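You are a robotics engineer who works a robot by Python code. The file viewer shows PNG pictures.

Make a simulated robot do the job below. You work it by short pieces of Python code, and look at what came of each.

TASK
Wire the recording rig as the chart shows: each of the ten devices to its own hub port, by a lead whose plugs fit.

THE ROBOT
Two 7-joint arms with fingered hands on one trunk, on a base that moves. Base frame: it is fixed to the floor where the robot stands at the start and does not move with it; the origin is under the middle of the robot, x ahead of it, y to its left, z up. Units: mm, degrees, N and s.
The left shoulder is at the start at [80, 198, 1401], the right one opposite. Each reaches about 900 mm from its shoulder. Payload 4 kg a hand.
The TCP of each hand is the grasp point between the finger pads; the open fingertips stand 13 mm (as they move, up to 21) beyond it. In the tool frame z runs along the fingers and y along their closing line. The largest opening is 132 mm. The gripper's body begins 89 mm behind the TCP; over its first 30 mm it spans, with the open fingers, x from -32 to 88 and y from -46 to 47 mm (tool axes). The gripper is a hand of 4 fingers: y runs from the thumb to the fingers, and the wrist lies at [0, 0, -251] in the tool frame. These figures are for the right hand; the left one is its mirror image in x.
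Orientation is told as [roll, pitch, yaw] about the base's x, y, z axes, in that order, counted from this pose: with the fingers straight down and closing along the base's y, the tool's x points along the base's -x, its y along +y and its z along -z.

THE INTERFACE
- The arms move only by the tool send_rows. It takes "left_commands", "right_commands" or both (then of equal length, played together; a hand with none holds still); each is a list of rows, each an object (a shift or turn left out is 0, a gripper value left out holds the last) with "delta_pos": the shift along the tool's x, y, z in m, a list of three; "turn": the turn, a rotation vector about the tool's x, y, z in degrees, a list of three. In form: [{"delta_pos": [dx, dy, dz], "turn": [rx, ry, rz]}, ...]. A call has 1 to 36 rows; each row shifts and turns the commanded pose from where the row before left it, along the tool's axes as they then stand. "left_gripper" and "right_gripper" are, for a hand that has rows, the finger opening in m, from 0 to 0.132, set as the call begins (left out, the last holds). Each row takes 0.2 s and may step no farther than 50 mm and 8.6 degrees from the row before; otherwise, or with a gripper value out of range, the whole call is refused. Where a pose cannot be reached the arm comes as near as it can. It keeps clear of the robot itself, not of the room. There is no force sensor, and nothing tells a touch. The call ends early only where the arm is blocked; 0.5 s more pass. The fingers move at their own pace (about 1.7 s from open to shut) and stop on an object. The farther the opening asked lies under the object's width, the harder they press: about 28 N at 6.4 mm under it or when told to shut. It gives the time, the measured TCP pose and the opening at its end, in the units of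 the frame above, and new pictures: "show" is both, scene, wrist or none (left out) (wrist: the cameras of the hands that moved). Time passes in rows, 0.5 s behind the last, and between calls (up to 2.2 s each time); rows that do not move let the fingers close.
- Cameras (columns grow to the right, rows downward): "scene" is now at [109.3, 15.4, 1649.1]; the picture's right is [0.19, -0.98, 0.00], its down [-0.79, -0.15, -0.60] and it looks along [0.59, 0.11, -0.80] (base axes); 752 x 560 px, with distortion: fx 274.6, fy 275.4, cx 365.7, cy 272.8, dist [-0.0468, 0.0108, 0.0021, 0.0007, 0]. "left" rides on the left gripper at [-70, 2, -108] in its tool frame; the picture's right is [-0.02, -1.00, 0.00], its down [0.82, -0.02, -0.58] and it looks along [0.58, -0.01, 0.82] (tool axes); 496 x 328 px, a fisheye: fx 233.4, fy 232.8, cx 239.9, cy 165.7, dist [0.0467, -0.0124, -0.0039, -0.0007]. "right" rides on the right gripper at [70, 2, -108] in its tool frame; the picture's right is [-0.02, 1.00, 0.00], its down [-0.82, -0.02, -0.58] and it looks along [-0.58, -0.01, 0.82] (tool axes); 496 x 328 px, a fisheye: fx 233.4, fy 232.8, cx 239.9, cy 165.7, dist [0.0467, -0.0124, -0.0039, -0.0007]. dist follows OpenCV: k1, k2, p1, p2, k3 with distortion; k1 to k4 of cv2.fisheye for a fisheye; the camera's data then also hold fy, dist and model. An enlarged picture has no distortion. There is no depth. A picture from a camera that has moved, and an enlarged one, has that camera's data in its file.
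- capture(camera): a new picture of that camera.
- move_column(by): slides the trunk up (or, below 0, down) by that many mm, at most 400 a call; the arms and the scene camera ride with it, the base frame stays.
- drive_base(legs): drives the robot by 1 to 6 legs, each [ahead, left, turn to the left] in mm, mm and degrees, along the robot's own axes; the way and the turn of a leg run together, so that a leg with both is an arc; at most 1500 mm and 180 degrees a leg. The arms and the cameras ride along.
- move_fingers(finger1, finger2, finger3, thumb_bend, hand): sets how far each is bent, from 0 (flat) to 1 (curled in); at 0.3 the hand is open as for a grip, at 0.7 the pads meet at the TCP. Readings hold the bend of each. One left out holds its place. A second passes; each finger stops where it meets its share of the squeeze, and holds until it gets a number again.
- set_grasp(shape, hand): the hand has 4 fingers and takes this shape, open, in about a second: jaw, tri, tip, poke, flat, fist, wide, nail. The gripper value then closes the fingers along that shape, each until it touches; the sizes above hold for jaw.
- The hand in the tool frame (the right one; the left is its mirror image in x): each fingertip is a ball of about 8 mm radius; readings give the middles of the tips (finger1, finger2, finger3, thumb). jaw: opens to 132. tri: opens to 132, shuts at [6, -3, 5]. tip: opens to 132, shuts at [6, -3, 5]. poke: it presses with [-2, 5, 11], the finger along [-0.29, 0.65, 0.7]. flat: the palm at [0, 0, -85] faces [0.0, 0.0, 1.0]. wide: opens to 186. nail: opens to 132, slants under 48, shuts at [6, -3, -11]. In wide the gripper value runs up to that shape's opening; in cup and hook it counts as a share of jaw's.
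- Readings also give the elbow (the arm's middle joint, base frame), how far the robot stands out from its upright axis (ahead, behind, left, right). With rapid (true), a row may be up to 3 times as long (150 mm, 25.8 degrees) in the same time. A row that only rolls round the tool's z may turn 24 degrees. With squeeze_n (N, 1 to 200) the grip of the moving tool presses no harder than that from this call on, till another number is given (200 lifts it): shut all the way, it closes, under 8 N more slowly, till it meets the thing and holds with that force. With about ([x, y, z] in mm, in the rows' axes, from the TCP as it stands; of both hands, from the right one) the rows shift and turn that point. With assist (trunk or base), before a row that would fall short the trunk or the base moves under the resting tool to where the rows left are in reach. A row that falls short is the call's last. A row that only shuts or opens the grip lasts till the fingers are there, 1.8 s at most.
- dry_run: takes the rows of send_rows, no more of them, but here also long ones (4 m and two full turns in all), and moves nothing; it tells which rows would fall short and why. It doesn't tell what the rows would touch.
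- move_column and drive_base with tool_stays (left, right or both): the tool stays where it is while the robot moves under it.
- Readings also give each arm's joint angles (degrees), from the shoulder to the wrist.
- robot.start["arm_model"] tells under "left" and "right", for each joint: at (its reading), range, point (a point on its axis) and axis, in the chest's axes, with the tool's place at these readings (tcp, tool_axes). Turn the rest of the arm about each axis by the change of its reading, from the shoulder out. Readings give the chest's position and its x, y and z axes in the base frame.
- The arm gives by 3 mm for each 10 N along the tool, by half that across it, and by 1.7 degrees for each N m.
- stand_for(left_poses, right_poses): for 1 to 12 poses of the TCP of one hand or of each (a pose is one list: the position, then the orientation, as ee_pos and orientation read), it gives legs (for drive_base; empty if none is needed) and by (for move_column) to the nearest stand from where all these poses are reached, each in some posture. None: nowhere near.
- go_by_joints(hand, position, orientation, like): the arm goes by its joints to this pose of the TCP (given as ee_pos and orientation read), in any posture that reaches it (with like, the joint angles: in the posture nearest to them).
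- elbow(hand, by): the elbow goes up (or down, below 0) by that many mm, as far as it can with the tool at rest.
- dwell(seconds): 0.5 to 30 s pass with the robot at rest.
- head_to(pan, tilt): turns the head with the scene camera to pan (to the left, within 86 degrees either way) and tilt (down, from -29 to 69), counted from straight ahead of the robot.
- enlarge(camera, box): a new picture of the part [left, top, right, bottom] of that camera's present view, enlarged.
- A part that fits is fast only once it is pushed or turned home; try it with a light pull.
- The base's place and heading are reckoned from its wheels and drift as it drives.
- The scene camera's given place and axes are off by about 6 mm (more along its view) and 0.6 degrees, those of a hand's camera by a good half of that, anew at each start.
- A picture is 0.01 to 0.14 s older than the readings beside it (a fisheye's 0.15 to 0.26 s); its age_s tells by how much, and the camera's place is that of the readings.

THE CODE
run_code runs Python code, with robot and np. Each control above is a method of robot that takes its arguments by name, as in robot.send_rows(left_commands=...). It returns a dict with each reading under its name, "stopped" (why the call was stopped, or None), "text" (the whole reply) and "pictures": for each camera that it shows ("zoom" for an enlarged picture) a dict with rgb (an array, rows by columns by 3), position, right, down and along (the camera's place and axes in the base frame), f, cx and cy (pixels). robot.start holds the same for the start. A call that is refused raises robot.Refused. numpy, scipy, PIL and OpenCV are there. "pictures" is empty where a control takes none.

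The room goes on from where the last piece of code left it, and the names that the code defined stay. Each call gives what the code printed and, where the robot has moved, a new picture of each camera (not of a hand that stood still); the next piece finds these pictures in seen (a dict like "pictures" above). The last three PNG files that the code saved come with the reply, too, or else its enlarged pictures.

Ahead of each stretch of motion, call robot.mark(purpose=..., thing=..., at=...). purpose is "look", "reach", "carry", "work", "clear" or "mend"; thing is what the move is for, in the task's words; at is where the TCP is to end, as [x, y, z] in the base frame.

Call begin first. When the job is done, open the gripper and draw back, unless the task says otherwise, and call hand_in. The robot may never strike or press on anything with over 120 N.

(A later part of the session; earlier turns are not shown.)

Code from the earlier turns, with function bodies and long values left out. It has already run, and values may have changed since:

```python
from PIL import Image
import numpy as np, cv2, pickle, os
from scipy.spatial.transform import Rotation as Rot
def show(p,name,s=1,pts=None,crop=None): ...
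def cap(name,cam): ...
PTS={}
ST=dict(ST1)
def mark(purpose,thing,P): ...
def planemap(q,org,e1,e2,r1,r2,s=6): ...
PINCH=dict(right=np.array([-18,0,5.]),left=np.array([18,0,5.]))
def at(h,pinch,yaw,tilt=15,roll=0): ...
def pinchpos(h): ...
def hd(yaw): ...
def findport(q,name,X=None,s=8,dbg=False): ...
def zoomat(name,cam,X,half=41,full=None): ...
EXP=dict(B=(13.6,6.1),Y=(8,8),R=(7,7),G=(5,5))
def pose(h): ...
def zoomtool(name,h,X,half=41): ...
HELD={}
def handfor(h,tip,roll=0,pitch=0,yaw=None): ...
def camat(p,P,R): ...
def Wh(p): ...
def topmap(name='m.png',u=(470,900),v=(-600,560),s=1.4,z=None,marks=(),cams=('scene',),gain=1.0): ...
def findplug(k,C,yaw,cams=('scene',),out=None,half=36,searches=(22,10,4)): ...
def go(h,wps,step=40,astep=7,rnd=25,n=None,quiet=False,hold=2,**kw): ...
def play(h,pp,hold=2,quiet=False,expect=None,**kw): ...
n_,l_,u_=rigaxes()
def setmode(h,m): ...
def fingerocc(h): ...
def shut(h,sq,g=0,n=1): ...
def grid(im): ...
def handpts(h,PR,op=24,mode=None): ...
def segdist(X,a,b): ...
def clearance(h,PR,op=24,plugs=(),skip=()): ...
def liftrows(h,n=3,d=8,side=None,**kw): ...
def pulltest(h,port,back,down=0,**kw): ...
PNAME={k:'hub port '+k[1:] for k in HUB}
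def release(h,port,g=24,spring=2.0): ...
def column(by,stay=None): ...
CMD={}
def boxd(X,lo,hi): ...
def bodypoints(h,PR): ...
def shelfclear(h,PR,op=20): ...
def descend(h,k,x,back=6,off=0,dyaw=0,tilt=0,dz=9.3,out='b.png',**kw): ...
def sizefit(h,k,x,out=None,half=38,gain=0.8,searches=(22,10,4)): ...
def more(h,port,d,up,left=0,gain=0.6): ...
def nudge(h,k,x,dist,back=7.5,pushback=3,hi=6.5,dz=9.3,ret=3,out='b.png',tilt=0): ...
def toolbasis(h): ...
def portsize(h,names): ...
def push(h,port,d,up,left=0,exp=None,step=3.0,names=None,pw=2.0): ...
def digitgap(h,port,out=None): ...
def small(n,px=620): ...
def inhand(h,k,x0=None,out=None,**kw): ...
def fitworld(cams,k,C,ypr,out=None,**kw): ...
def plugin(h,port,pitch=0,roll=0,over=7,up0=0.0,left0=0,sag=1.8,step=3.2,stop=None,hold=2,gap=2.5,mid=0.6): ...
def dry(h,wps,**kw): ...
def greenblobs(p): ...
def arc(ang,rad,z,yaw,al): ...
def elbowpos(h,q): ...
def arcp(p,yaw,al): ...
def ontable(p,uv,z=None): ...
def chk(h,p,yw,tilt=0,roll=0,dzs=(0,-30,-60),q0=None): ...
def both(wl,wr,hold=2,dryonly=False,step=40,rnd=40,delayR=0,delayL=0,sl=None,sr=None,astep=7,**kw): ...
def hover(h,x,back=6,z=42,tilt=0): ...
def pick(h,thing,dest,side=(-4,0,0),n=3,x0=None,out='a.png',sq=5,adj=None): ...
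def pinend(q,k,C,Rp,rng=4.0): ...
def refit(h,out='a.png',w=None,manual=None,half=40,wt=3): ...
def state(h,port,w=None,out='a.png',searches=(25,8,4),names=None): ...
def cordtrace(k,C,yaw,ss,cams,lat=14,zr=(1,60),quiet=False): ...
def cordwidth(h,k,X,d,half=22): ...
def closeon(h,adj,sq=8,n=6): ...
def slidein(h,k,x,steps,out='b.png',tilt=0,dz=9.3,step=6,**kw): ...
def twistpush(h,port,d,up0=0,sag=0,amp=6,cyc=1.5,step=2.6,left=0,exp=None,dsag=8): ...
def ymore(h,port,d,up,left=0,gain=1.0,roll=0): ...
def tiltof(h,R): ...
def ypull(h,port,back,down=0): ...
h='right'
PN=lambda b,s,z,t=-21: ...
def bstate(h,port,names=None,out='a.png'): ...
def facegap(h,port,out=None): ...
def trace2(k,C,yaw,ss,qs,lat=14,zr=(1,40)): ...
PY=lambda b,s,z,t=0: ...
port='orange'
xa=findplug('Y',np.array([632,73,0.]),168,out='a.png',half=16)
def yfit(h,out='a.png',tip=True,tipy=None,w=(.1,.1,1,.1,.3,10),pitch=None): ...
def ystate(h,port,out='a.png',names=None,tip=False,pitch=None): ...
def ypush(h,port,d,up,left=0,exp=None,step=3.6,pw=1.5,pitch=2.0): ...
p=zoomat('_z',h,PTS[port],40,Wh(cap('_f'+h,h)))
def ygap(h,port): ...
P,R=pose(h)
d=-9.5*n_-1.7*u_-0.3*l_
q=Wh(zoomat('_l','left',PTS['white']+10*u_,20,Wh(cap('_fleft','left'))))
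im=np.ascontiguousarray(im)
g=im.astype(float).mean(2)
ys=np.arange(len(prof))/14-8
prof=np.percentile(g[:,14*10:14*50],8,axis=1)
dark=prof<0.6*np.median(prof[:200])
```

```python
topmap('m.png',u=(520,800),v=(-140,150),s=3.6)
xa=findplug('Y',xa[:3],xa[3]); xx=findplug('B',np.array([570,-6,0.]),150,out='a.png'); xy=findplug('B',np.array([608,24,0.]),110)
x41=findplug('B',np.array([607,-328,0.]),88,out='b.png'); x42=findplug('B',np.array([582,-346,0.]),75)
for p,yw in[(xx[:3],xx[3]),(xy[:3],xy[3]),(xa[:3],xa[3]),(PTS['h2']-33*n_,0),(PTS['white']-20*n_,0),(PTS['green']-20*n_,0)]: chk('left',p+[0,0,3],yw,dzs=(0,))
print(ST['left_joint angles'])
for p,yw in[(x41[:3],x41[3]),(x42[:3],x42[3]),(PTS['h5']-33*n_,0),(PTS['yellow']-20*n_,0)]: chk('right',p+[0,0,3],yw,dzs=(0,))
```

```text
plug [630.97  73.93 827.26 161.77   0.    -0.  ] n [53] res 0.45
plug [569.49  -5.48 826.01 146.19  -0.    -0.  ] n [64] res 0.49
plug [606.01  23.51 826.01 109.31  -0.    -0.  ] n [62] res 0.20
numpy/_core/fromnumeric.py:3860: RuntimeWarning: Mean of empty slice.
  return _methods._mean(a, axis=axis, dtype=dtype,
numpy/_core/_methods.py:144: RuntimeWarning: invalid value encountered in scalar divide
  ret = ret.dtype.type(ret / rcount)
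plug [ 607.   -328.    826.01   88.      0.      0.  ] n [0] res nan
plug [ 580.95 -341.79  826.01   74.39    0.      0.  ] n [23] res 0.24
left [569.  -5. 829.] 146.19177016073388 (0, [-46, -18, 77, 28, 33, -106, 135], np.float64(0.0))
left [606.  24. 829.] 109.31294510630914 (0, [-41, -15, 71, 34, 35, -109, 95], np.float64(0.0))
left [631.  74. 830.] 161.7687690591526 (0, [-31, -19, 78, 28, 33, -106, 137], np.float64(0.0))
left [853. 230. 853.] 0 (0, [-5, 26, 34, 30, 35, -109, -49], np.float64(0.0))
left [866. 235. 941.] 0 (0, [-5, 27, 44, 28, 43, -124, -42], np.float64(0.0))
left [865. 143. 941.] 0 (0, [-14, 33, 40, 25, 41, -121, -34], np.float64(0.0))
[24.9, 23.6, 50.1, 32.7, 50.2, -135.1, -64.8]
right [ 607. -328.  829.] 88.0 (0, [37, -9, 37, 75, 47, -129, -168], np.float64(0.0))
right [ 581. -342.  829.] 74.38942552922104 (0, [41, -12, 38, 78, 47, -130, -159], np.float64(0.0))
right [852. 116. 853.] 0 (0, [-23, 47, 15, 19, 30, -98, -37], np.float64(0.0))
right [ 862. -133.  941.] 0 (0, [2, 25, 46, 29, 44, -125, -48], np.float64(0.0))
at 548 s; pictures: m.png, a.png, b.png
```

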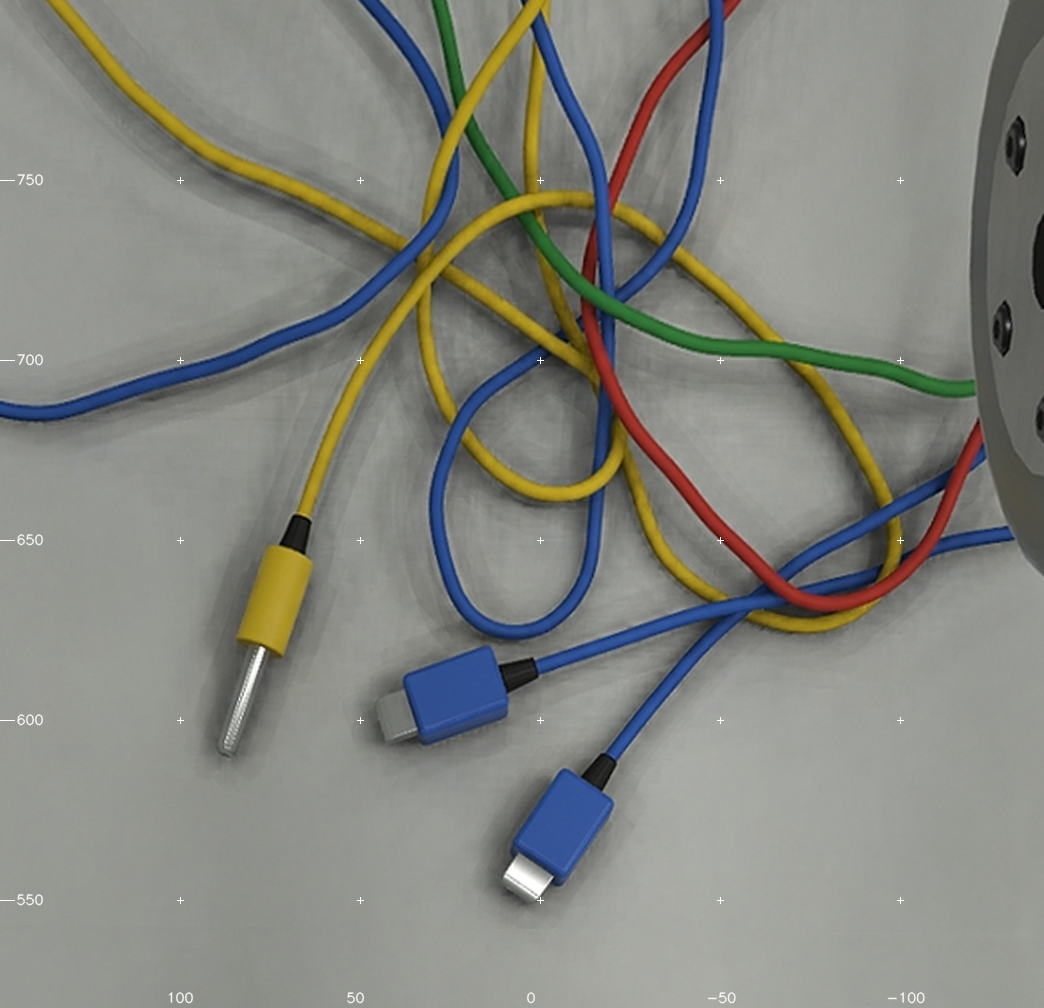

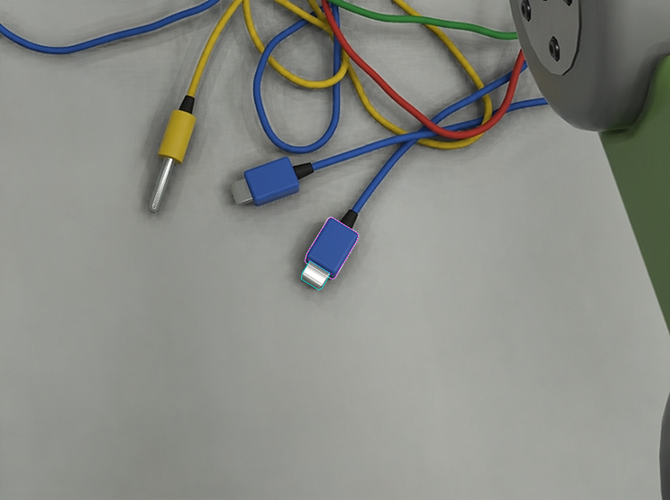

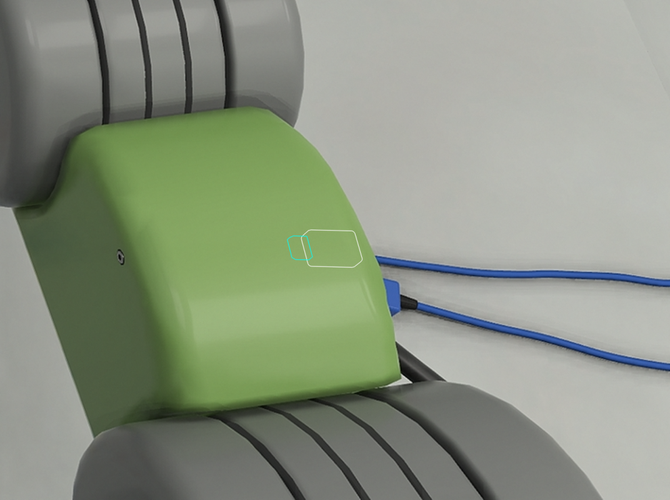

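```python
x42=np.array([581,-346,826,74,0,0.]); x41=np.array([607,-328,826,86,0,0.])
p0=pinchpos(h)
w=[at(h,p0+[-10,0,22],0,0),at(h,[800,-110,972],8,0),at(h,[660,-300,935],50,0),hover(h,x42,back=21,z=48)]
pp=dry(h,w,step=42,rnd=40)
```

```text
14 rows
every row is in reach
right fingertips at the last pose, as now bent (base frame): [[625.0, -285.0, 868.0], [622.0, -249.0, 870.0], [645.0, -251.0, 869.0], [638.0, -287.0, 868.0]]
at 548 s; pictures: scene
```

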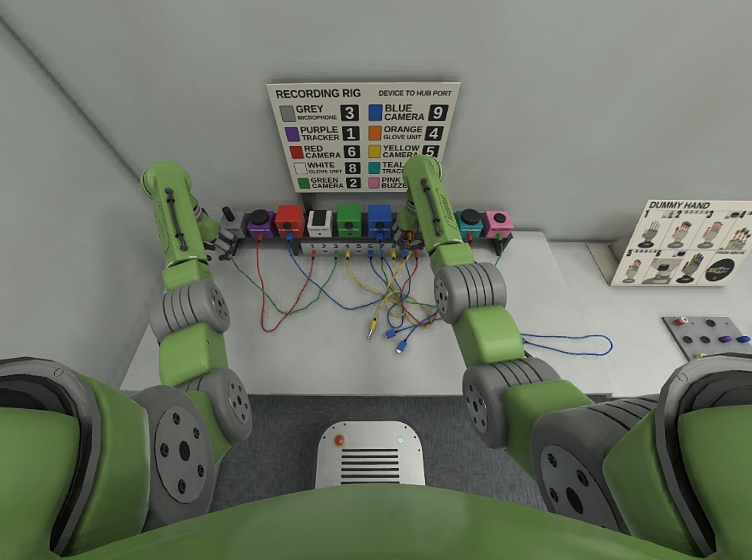

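```python
p0=release(h,port,g=20,spring=1.3)
w=[at(h,p0+[-10,0,22],0,0),at(h,[800,-110,972],8,0),at(h,[660,-300,935],50,0),hover(h,x42,back=21,z=48)]
mark('reach','blue plug for hub port 5',hover(h,x42,back=20.4,z=9)[0])
r=go(h,w,step=42,rnd=40)
x42=findplug('B',x42[:3],x42[3],cams=(h,),out='a.png',searches=(50,22,10,4))
x42=sizefit(h,'B',x42,searches=(8,4))
x41=findplug('B',x41[:3],x41[3],cams=(h,),searches=(50,22,10,4))
topmap('b.png',u=(500,680),v=(-460,-280),s=4.5,cams=(h,))
```

```text
t 549.5 w 20.8 [[18.1, 18.3, -11.3], [-18.4, 19.0, -10.9], [-18.2, -17.6, -11.7], [19.0, -18.8, -11.6]]
  right read-pred [-0.79  0.39  0.89] [-0.5   2.22 -0.88] rot [ 0.3  -0.13 -0.11]
t 553.6 stopped None
right pinch [ 574.62 -365.04  868.41] tilt 0.3 q [44.6, -13.4, 47.0, 74.0, 52.6, -137.7, -156.3] tips [[-18.1, 18.2, -10.6], [-18.2, -17.6, -11.7]] bend [0.69, 0.7, 0.7, 0.54]
plug [ 582.8  -340.36  826.01   74.33    0.     -0.  ] n [223] res 0.53
plug [ 582.62 -341.06  826.75   74.29    0.     -0.  ] n [211] res 0.17
height corr -0.59
plug [ 582.66 -340.94  826.01   74.3     0.     -0.  ] n [211] res 0.16
plug [ 606.42 -324.15  826.01   81.52    0.     -0.  ] n [126] res 0.21
at 554 s; pictures: scene, right, a.png, b.png
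```

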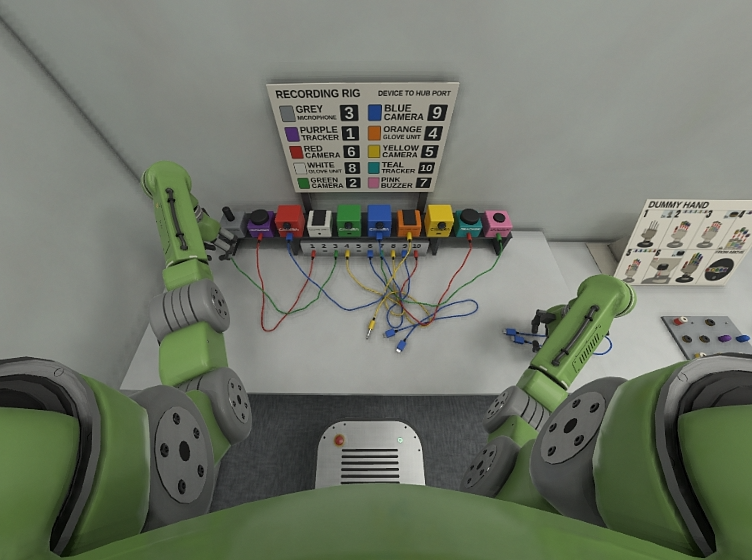

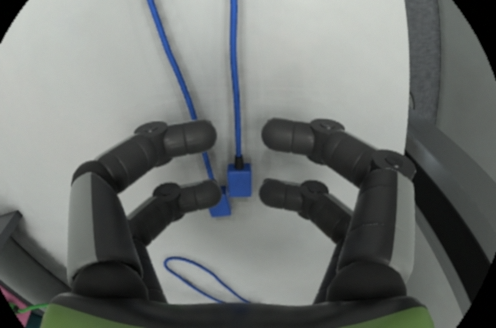

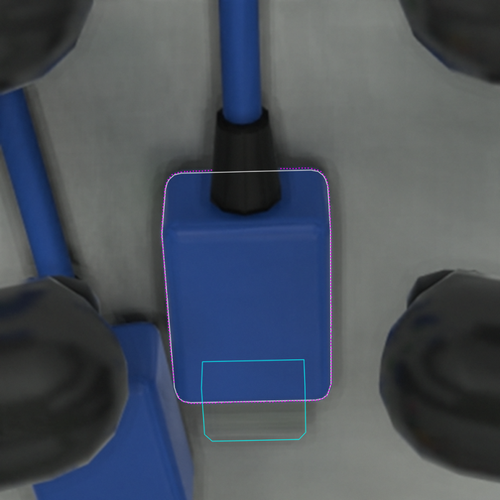

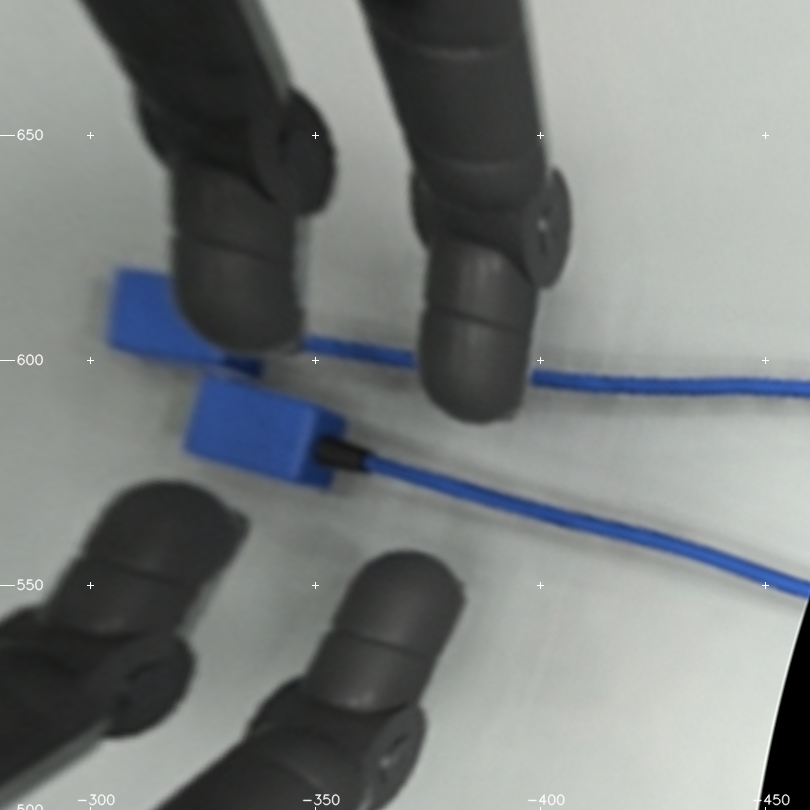

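```python
x=descend(h,'B',x42,back=21.5,dz=9.3,gr=14,out='b.png')
p=cap('r',h); show(p,'a.png',s=2)
```

```text
right read-pred [ 0.07 -1.37  0.29] [ 1.43 -1.36  0.36] rot [-0.09  0.07  0.06]
t 555.3 stopped None
right pinch [ 577.27 -362.41  829.77] tilt 0.1 q [43.8, -11.2, 40.0, 73.8, 46.0, -128.5, -162.3] tips [[-17.9, 15.5, -11.4], [-17.7, -14.9, -11.6]] bend [0.71, 0.71, 0.71, 0.56]
pinch-G [ 0.43 -0.77  0.15]
expected [22.13  0.6  -3.71]
in hand [21.39  1.85 -4.26 -0.25  0.29 -0.06] +- [0.12 0.01 0.11 0.09 0.23 0.14] n 189 res 0.15
at 555 s; pictures: scene, right, b.png, a.png
```

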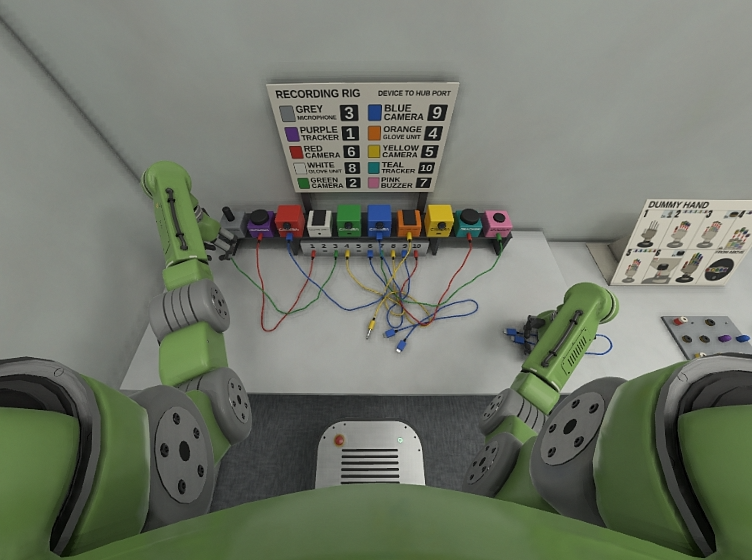

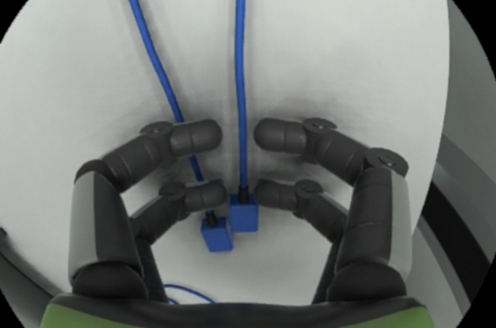

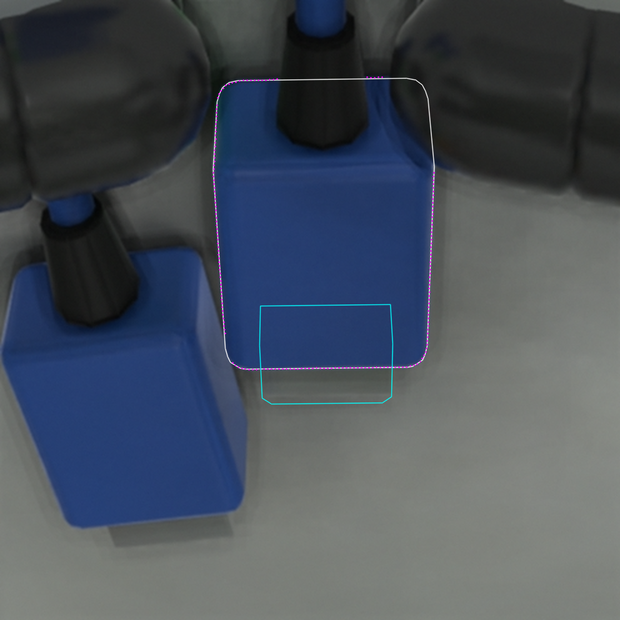

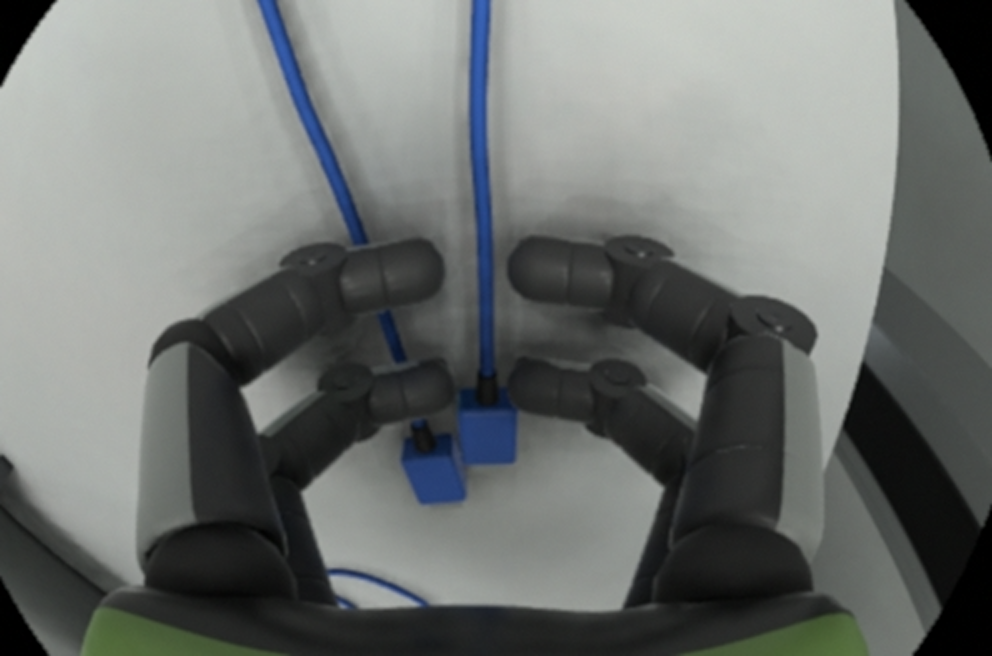

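```python
f=hd(x42[3]); lf=hd(x42[3]+90); port='h5'
dest=at(h,PTS[port]-33*n_+[0,0,3],0,0)[0]
x=pick(h,'blue plug for hub port 5',dest,side=4*f,adj=0.9*f+1.8*lf+np.array([0,0,-0.95]),x0=np.array([22,0,-3.7,0,-5,0.]))
p=cap('r',h); show(p,'b.png',s=2)
```

```text
w 0.2 [[17.8, 6.1, -9.3], [-18.0, 9.4, -10.2], [-18.3, -7.9, -11.5], [19.5, -6.7, -10.3]]
  right read-pred [0.78 0.3  0.95] [-0.3   0.39 -0.01] rot [-0.11 -0.01  0.07]
t 558.6 w 0.2 [[17.8, 6.1, -9.3], [-17.8, 7.5, -10.9], [-18.0, -7.4, -10.4], [19.5, -6.7, -10.3]]
in hand [22.15  1.2  -3.1   1.44  2.1  -0.08] +- [0.22 0.02 0.21 0.13 1.72 0.26] n 133 res 0.13
at 559 s; pictures: scene, right, a.png, b.png
```

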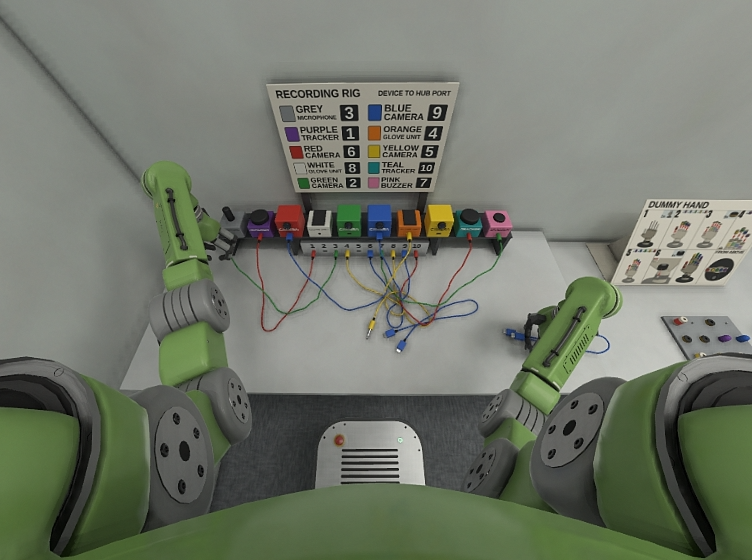

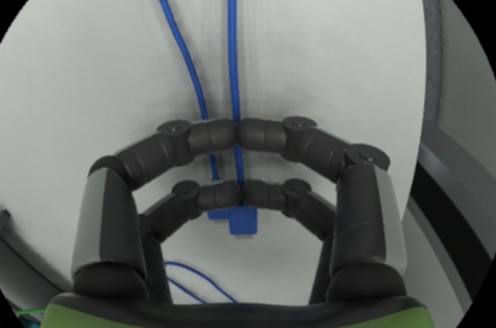

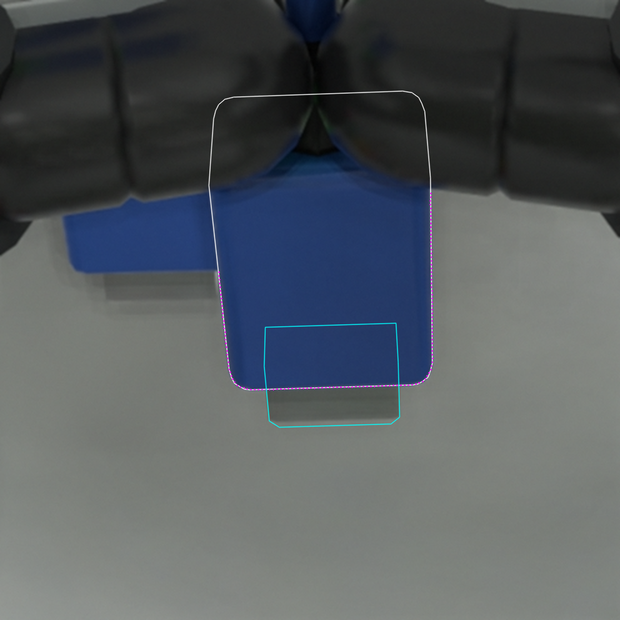

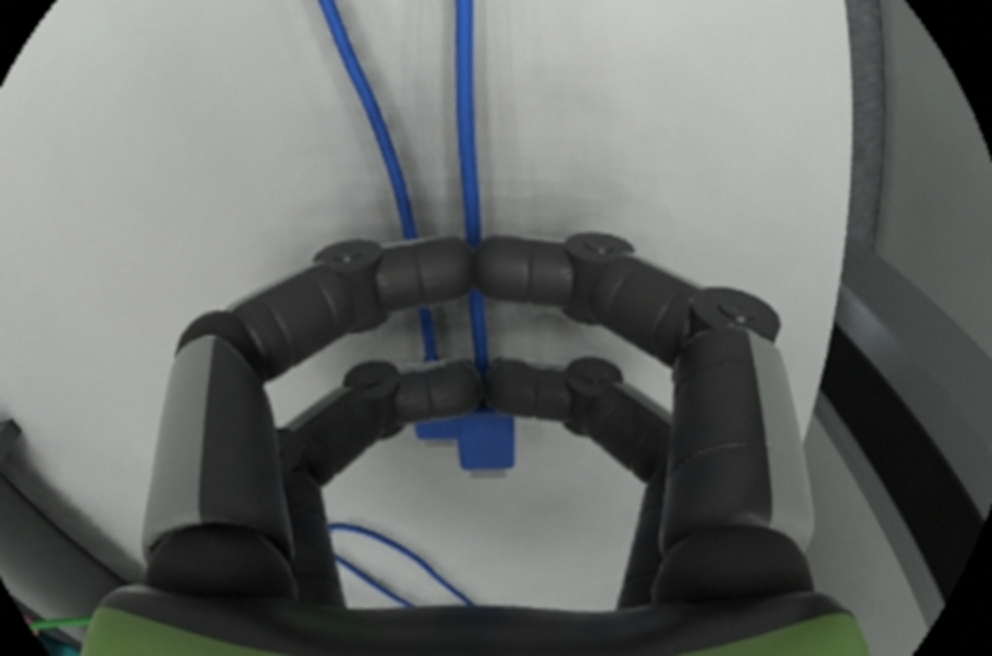

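```python
HELD[h][1][4]=2.5
T1=handfor(h,PTS[port]-40*n_+10*u_,0,1.5); print(tiltof(h,T1[1]))
w=[at(h,[603,-280,888],62,0),at(h,[668,-150,905],36,0),at(h,[688,30,905],10,0),at(h,[735,110,888],0,0),T1]
pp=dry(h,w,step=36,rnd=40)
Tf=handfor(h,PTS[port]+9.5*n_,0,0.5); print(tiltof(h,Tf[1])); clearance(h,Tf,op=0)
Bp=bodypoints(h,Tf); print('body v range',Bp[:,1].min(),Bp[:,1].max(),'front',Bp[:,0].max(),'low',Bp[:,2].min())
```

```text
(np.float64(-1.0016150435542306), np.float64(-2.1345836539418728), np.float64(0.051906268664771424))
18 rows
every row is in reach
right fingertips at the last pose, as now bent (base frame): [[727.0, 266.0, 863.0], [763.0, 274.0, 863.0], [765.0, 259.0, 863.0], [728.0, 253.0, 863.0]]
(np.float64(-2.001301671924973), np.float64(-2.1352398338846013), np.float64(0.026856014158399184))
clearance {'face': 17.3, 'table': 25.2, 'h4': 2.7, 'blue': 11.8, 'h6': 1.2}
body v range 68.77558906392042 163.15312780561712 front 869.2696144166263 low 928.0713579895456
at 559 s; pictures: scene
```

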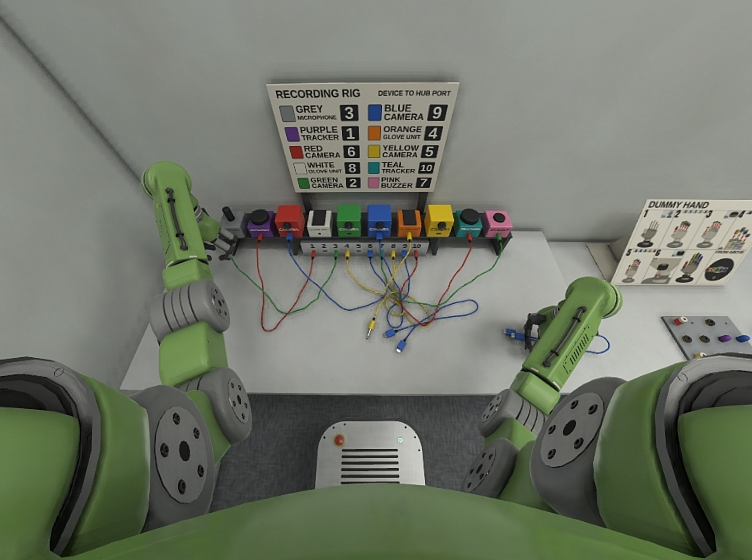

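```python
r=go(h,w,step=34,rnd=40)
e=state(h,port)
topmap('m.png',u=(470,900),v=(-620,400),s=1.35)
```

```text
right read-pred [ 0.92  0.2  -0.57] [ 0.21 -0.23 -1.37] rot [-0.03  0.37  0.09]
t 563.3 stopped None
right pinch [800.87 116.08 862.12] tilt 1.4 q [-24.9, 24.8, 41.1, 23.5, 36.1, -109.9, -27.8] tips [[-17.8, 7.5, -10.9], [-18.0, -7.4, -10.4]] bend [0.75, 0.74, 0.75, 0.84]
in hand [22.32  0.47 -2.83 -0.14  7.08  2.38] +- [0.2  0.02 0.12 0.1  1.17 0.3 ] n 161 res 0.16
locate ['h5'] corr [ 0.34  0.56  0.5   0.   -0.01  0.01] +- [0.78 0.17 0.53] max res 0.1
tip-port (in,left,up) [-39.04  -0.69  11.23] yaw -1.5 pitch 5.7 roll 2.4
pinch [801.21 116.64 862.62] tips [[17.8, 4.5, -9.0], [-17.8, 7.5, -10.9], [-18.0, -7.4, -10.4], [19.7, -5.9, -8.3]]
at 563 s; pictures: scene, right, a.png, m.png
```

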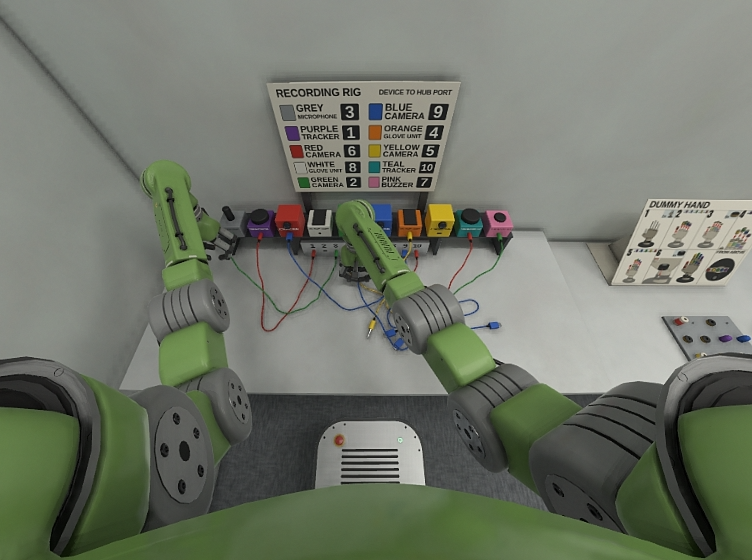

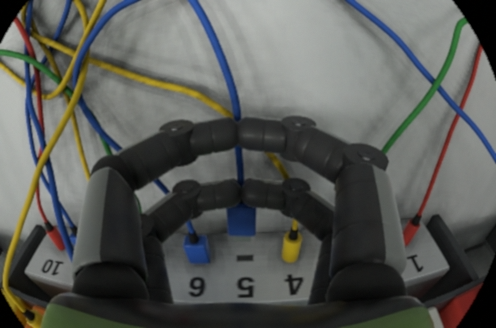

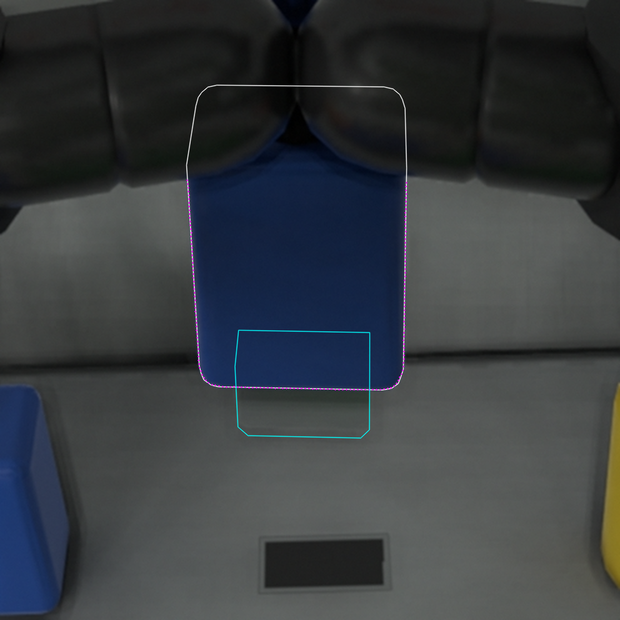

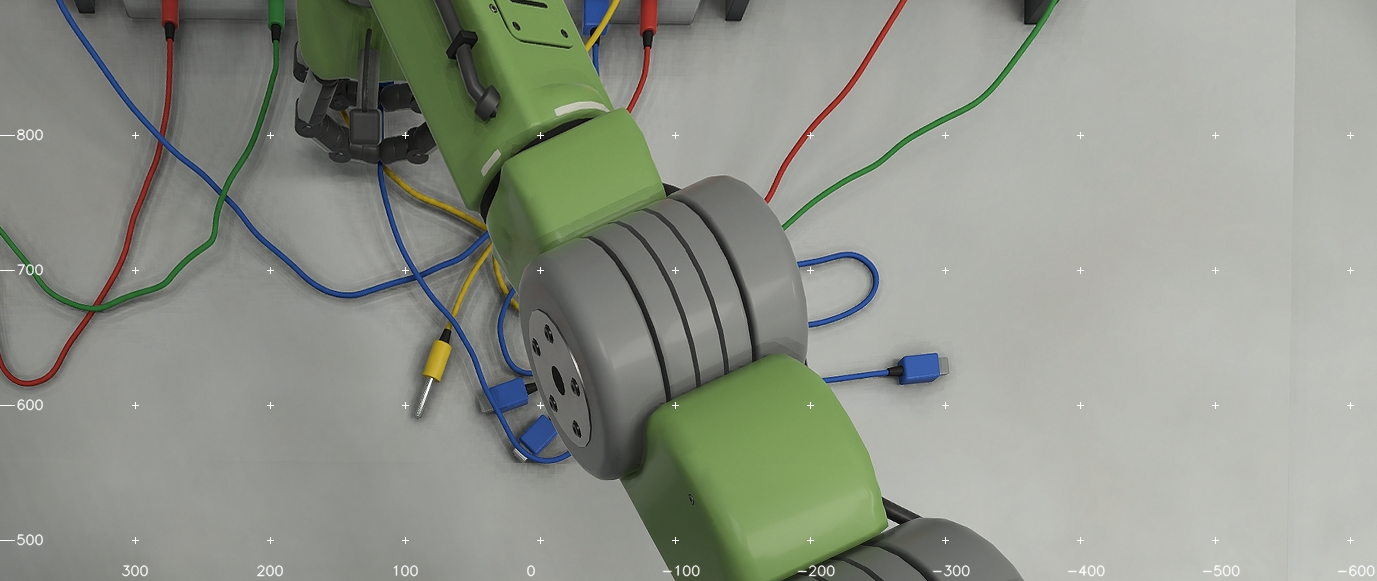

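```python
def lensclear(h,PR):
    Bp=bodypoints(h,PR); P,R=PR; s=1 if h=='right' else -1
    zz=np.arange(-89,-190,-3.); yy=np.arange(-46,48,3.); X=P+np.array([[-32*s,y,z] for y in yy for z in zz])@R.T; o={}
    for n in('red','green','blue','yellow'):
        c=PTS[n]+[0,0,41]; m=np.hypot(X[:,1]-c[1],X[:,2]-c[2])<15
        if m.any(): o['lens '+n]=round(float(((c-X[m])@n_).min()-6.5),1)
    m=X[:,2]<1003; o['face']=round(float(((PTS['green']-X[m])@n_).min()),1) if m.any() else None
    return o
for d,pt,rl in[(3,2,0),(3,2,1),(9.5,4.5,1),(9.5,2,0)]:
    Tf=handfor(h,PTS[port]+d*n_,rl,pt); Bp=bodypoints(h,Tf); print(d,pt,rl,np.round(tiltof(h,Tf[1]),1),lensclear(h,Tf),'v min %.1f'%Bp[:,1].min()); clearance(h,Tf,op=0)
```

```text
3 2 0 [-5.1 -0.9 -2.4] {'lens green': 8.3, 'face': 14.0} v min 72.7
clearance {'face': 19.9, 'table': 25.1, 'h4': 6.1, 'blue': 14.6, 'h6': 6.3}
3 2 1 [-5.1 -0.7 -1.4] {'lens green': 8.3, 'face': 13.9} v min 71.3
clearance {'face': 19.9, 'table': 25.2, 'h4': 6.4, 'blue': 13.7, 'h6': 6.0}
9.5 4.5 1 [-2.6 -0.7 -1.4] {'lens green': 8.0, 'face': 14.1} v min 71.3
clearance {'face': 17.2, 'table': 23.4, 'h4': 1.3, 'blue': 13.7, 'h6': 0.3}
9.5 2 0 [-5.1 -0.9 -2.4] {'lens green': 1.8, 'face': 7.5} v min 72.6
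clearance {'face': 13.4, 'table': 25.1, 'h4': 1.7, 'blue': 13.9, 'h6': 1.5}
at 563 s; pictures: none, as the robot has not moved
```

```python
r=go(h,[handfor(h,PTS[port]-20*n_+2*u_,0.3,2.0),handfor(h,PTS[port]-10*n_+0.3*u_,0.3,2.0)],step=10,astep=2.5,rnd=5)
e=state(h,port)
q=zoomtool('_z',h,PINCH[h]+toolbasis(h)@np.array([30,0,-3.]),38); im=np.clip(q['rgb'].astype(float)*2.0,0,255).astype(np.uint8); Image.fromarray(cv2.resize(im,None,fx=1.7,fy=1.7,interpolation=cv2.INTER_CUBIC)).save('b.png')
```

```text
right read-pred [-0.2  -0.77  1.27] [-2.25 -0.39 -0.7 ] rot [ 0.19 -0.22 -0.25]
t 565.6 stopped None
right pinch [829.82 115.65 854.79] tilt 5.2 q [-23.8, 46.4, 19.7, 14.8, 32.8, -103.8, -32.9] tips [[-17.8, 7.5, -10.9], [-18.0, -7.4, -10.4]] bend [0.75, 0.74, 0.75, 0.84]
in hand [22.1   0.52 -2.4  -0.19  6.48  2.46] +- [0.2  0.02 0.11 0.1  1.03 0.27] n 162 res 0.13
locate ['h5'] corr [ 0.01  0.26 -0.   -0.    0.    0.  ] +- [0.71 0.14 0.57] max res 0.0
tip-port (in,left,up) [-10.73  -0.26   0.89] yaw -0.3 pitch 1.6 roll 0.6
pinch [829.83 115.91 854.79] tips [[17.8, 4.5, -9.0], [-17.8, 7.5, -10.9], [-18.0, -7.4, -10.4], [19.7, -5.9, -8.3]]
at 566 s; pictures: scene, right, a.png, b.png
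```

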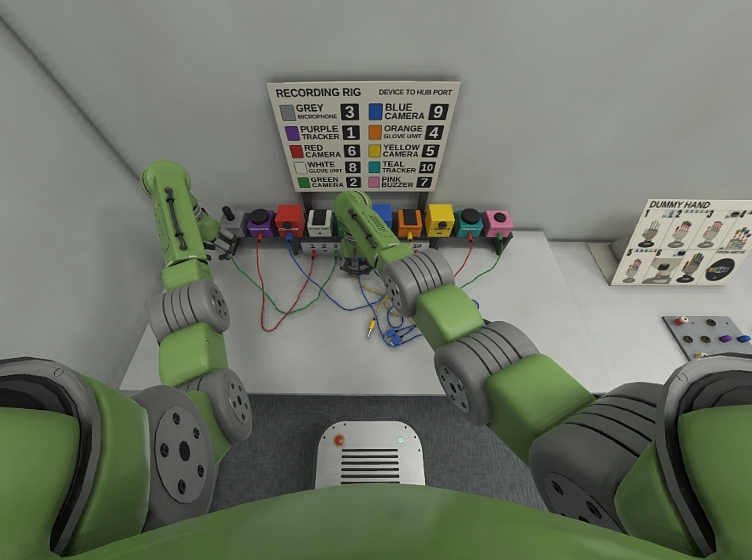

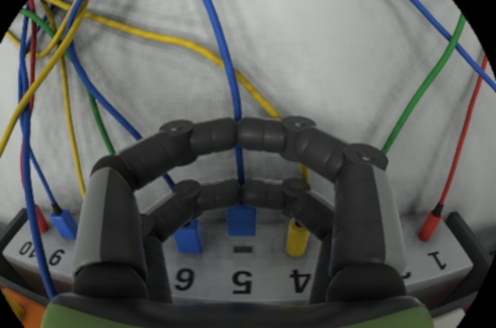

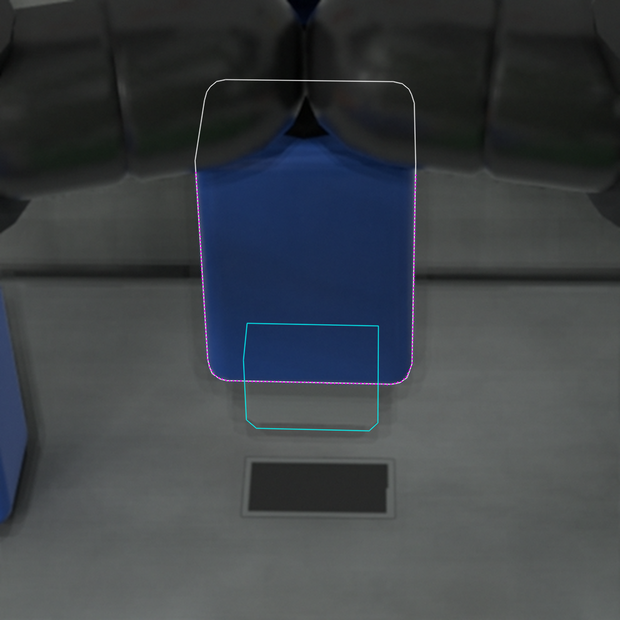

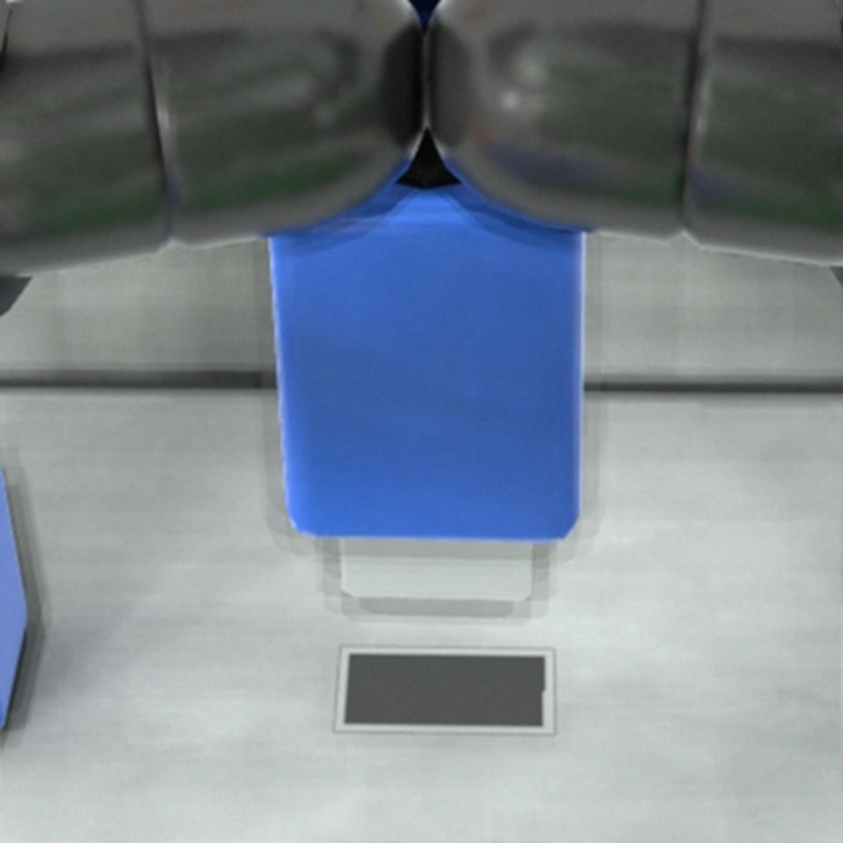

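```python
P,R=pose(h); full=camat(cap('_f'+h,h),P,R)
for i in range(2):
    q=camat(zoomat('_p',h,PTS[port],24,full),P,R); fp=findport(q,port); print(fp[0]-PTS[port],fp[1],EXP['B'])
r=plugin(h,port,pitch=1.5,roll=0.3,over=7.5,sag=2.1,up0=0.1,left0=0.1,stop=3.0)
e=state(h,port); print('cmd-actual',CMD[h][0]-pose(h)[0])
q=zoomtool('_z',h,PINCH[h]+toolbasis(h)@np.array([30,0,-3.]),38); im=np.clip(q['rgb'].astype(float)*1.8,0,255).astype(np.uint8); Image.fromarray(cv2.resize(im,None,fx=1.5,fy=1.5,interpolation=cv2.INTER_CUBIC)).save('b.png')
```

```text
[-0.   -0.02 -0.  ] (np.float64(13.375), np.float64(5.625)) (13.6, 6.1)
[-0.   -0.02 -0.  ] (np.float64(13.375), np.float64(5.625)) (13.6, 6.1)
  right read-pred [-1.06 -2.67 -0.91] [-2.66 -0.25 -0.9 ] rot [0.08 0.09 0.24]
t 567.1 stopped None
right pinch [842.78 115.3  853.67] tilt 5.5 q [-23.2, 56.9, 6.6, 14.3, 30.8, -99.8, -35.8] tips [[-17.8, 7.5, -10.9], [-18.0, -7.4, -10.4]] bend [0.75, 0.74, 0.75, 0.84]
chest [0.0028, 0.002, 1.0]
in hand [22.12  0.53 -1.85 -0.2   7.45  2.62] +- [0.19 0.02 0.11 0.09 1.01 0.28] n 166 res 0.12
no ports seen
tip-port (in,left,up) [ 2.26 -0.26  0.53] yaw 0.3 pitch 2.4 roll 0.5
pinch [842.78 115.3  853.67] tips [[17.8, 4.5, -9.0], [-17.8, 7.5, -10.9], [-18.0, -7.4, -10.4], [19.7, -5.9, -8.3]]
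cmd-actual [0.81 0.64 0.4 ]
at 567 s; pictures: scene, right, a.png, b.png
```

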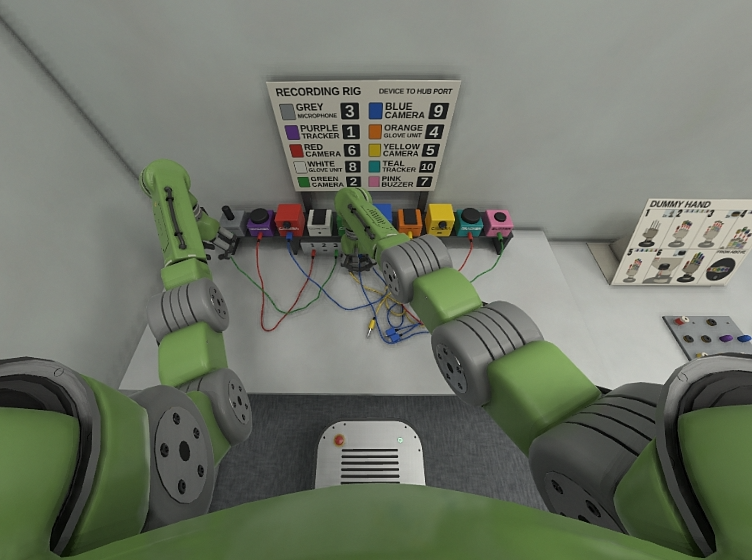

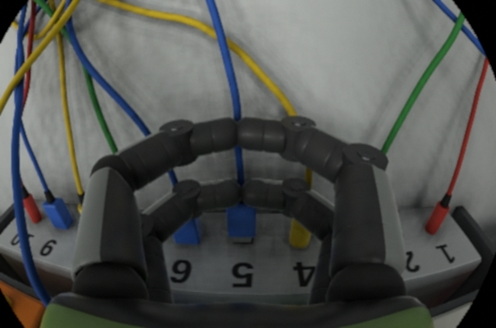

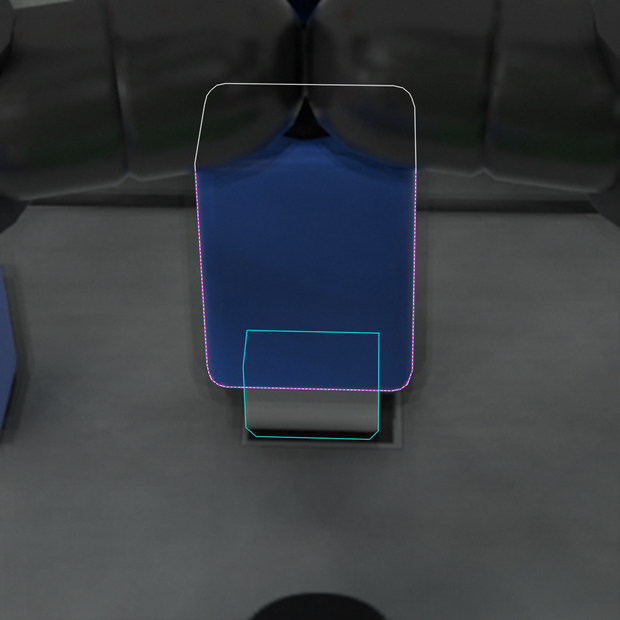

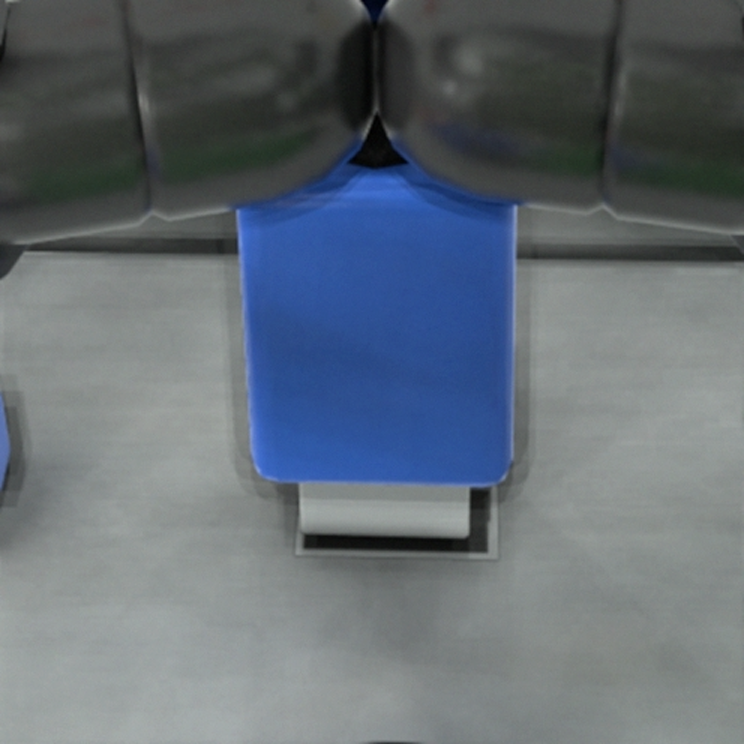

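```python
def push2(h,port,d,up,left=0,lean=0,exp=None,step=2.5,pw=1.5,t0=0.3):
    P,R=pose(h); n=int(np.ceil(d/step)); X=pinchpos(h); pp=[]
    for a in np.linspace(0,1,n+1):
        Q=Rot.from_rotvec(-np.radians(lean)*np.clip((a-t0)/(1-t0),0,1)*l_).as_matrix()
        pp.append((X+Q@(P-X)+a*d*n_+a**pw*up*u_+min(1,3*a)*left*l_,Q@R))
    mark('work','lead plug into '+PNAME[port],pp[-1][0]); ex=d if exp is None else exp
    r=play(h,pp,hold=2,expect=(pp[-1][0]-(d-ex)*n_-0.5*up*u_,pp[-1][1]),quiet=True); CMD[h]=(CMD[h][0]+pp[-1][0]-P,pp[-1][1]); print('chest',ST['chest axes'][2])
    e=state(h,port); print('cmd-actual',CMD[h][0]-pose(h)[0],'tilt',np.round(tiltof(h,pose(h)[1]),1),lensclear(h,pose(h))); return e
def look(h,out='b.png',g=1.8):
    q=zoomtool('_z',h,PINCH[h]+toolbasis(h)@np.array([30,0,-3.]),38); im=np.clip(q['rgb'].astype(float)*g,0,255).astype(np.uint8); Image.fromarray(cv2.resize(im,None,fx=1.5,fy=1.5,interpolation=cv2.INTER_CUBIC)).save(out)
e=push2(h,port,6.0,1.2,left=0.7,lean=0.7,exp=4.5,step=2.0); look(h)
```

```text
right read-pred [-1.66 -0.25 -1.49] [-3.23 -0.51 -1.15] rot [-0.23  0.41  0.16]
chest [0.0021, 0.0018, 1.0]
in hand [21.88  0.39 -2.49 -0.53  7.57  3.06] +- [0.19 0.02 0.12 0.1  1.07 0.28] n 161 res 0.12
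no ports seen
tip-port (in,left,up) [5.47 0.18 0.07] yaw 0.1 pitch 2.8 roll 0.7
pinch [846.27 115.87 853.55] tips [[17.6, 3.0, -11.2], [-18.2, 8.2, -10.1], [-19.1, -6.6, -9.8], [19.2, -3.9, -10.0]]
cmd-actual [3.4  0.79 1.58] tilt [-4.8 -0.4 -2.3] {'lens green': 6.3, 'face': 11.6}
at 570 s; pictures: scene, right, a.png, b.png
```

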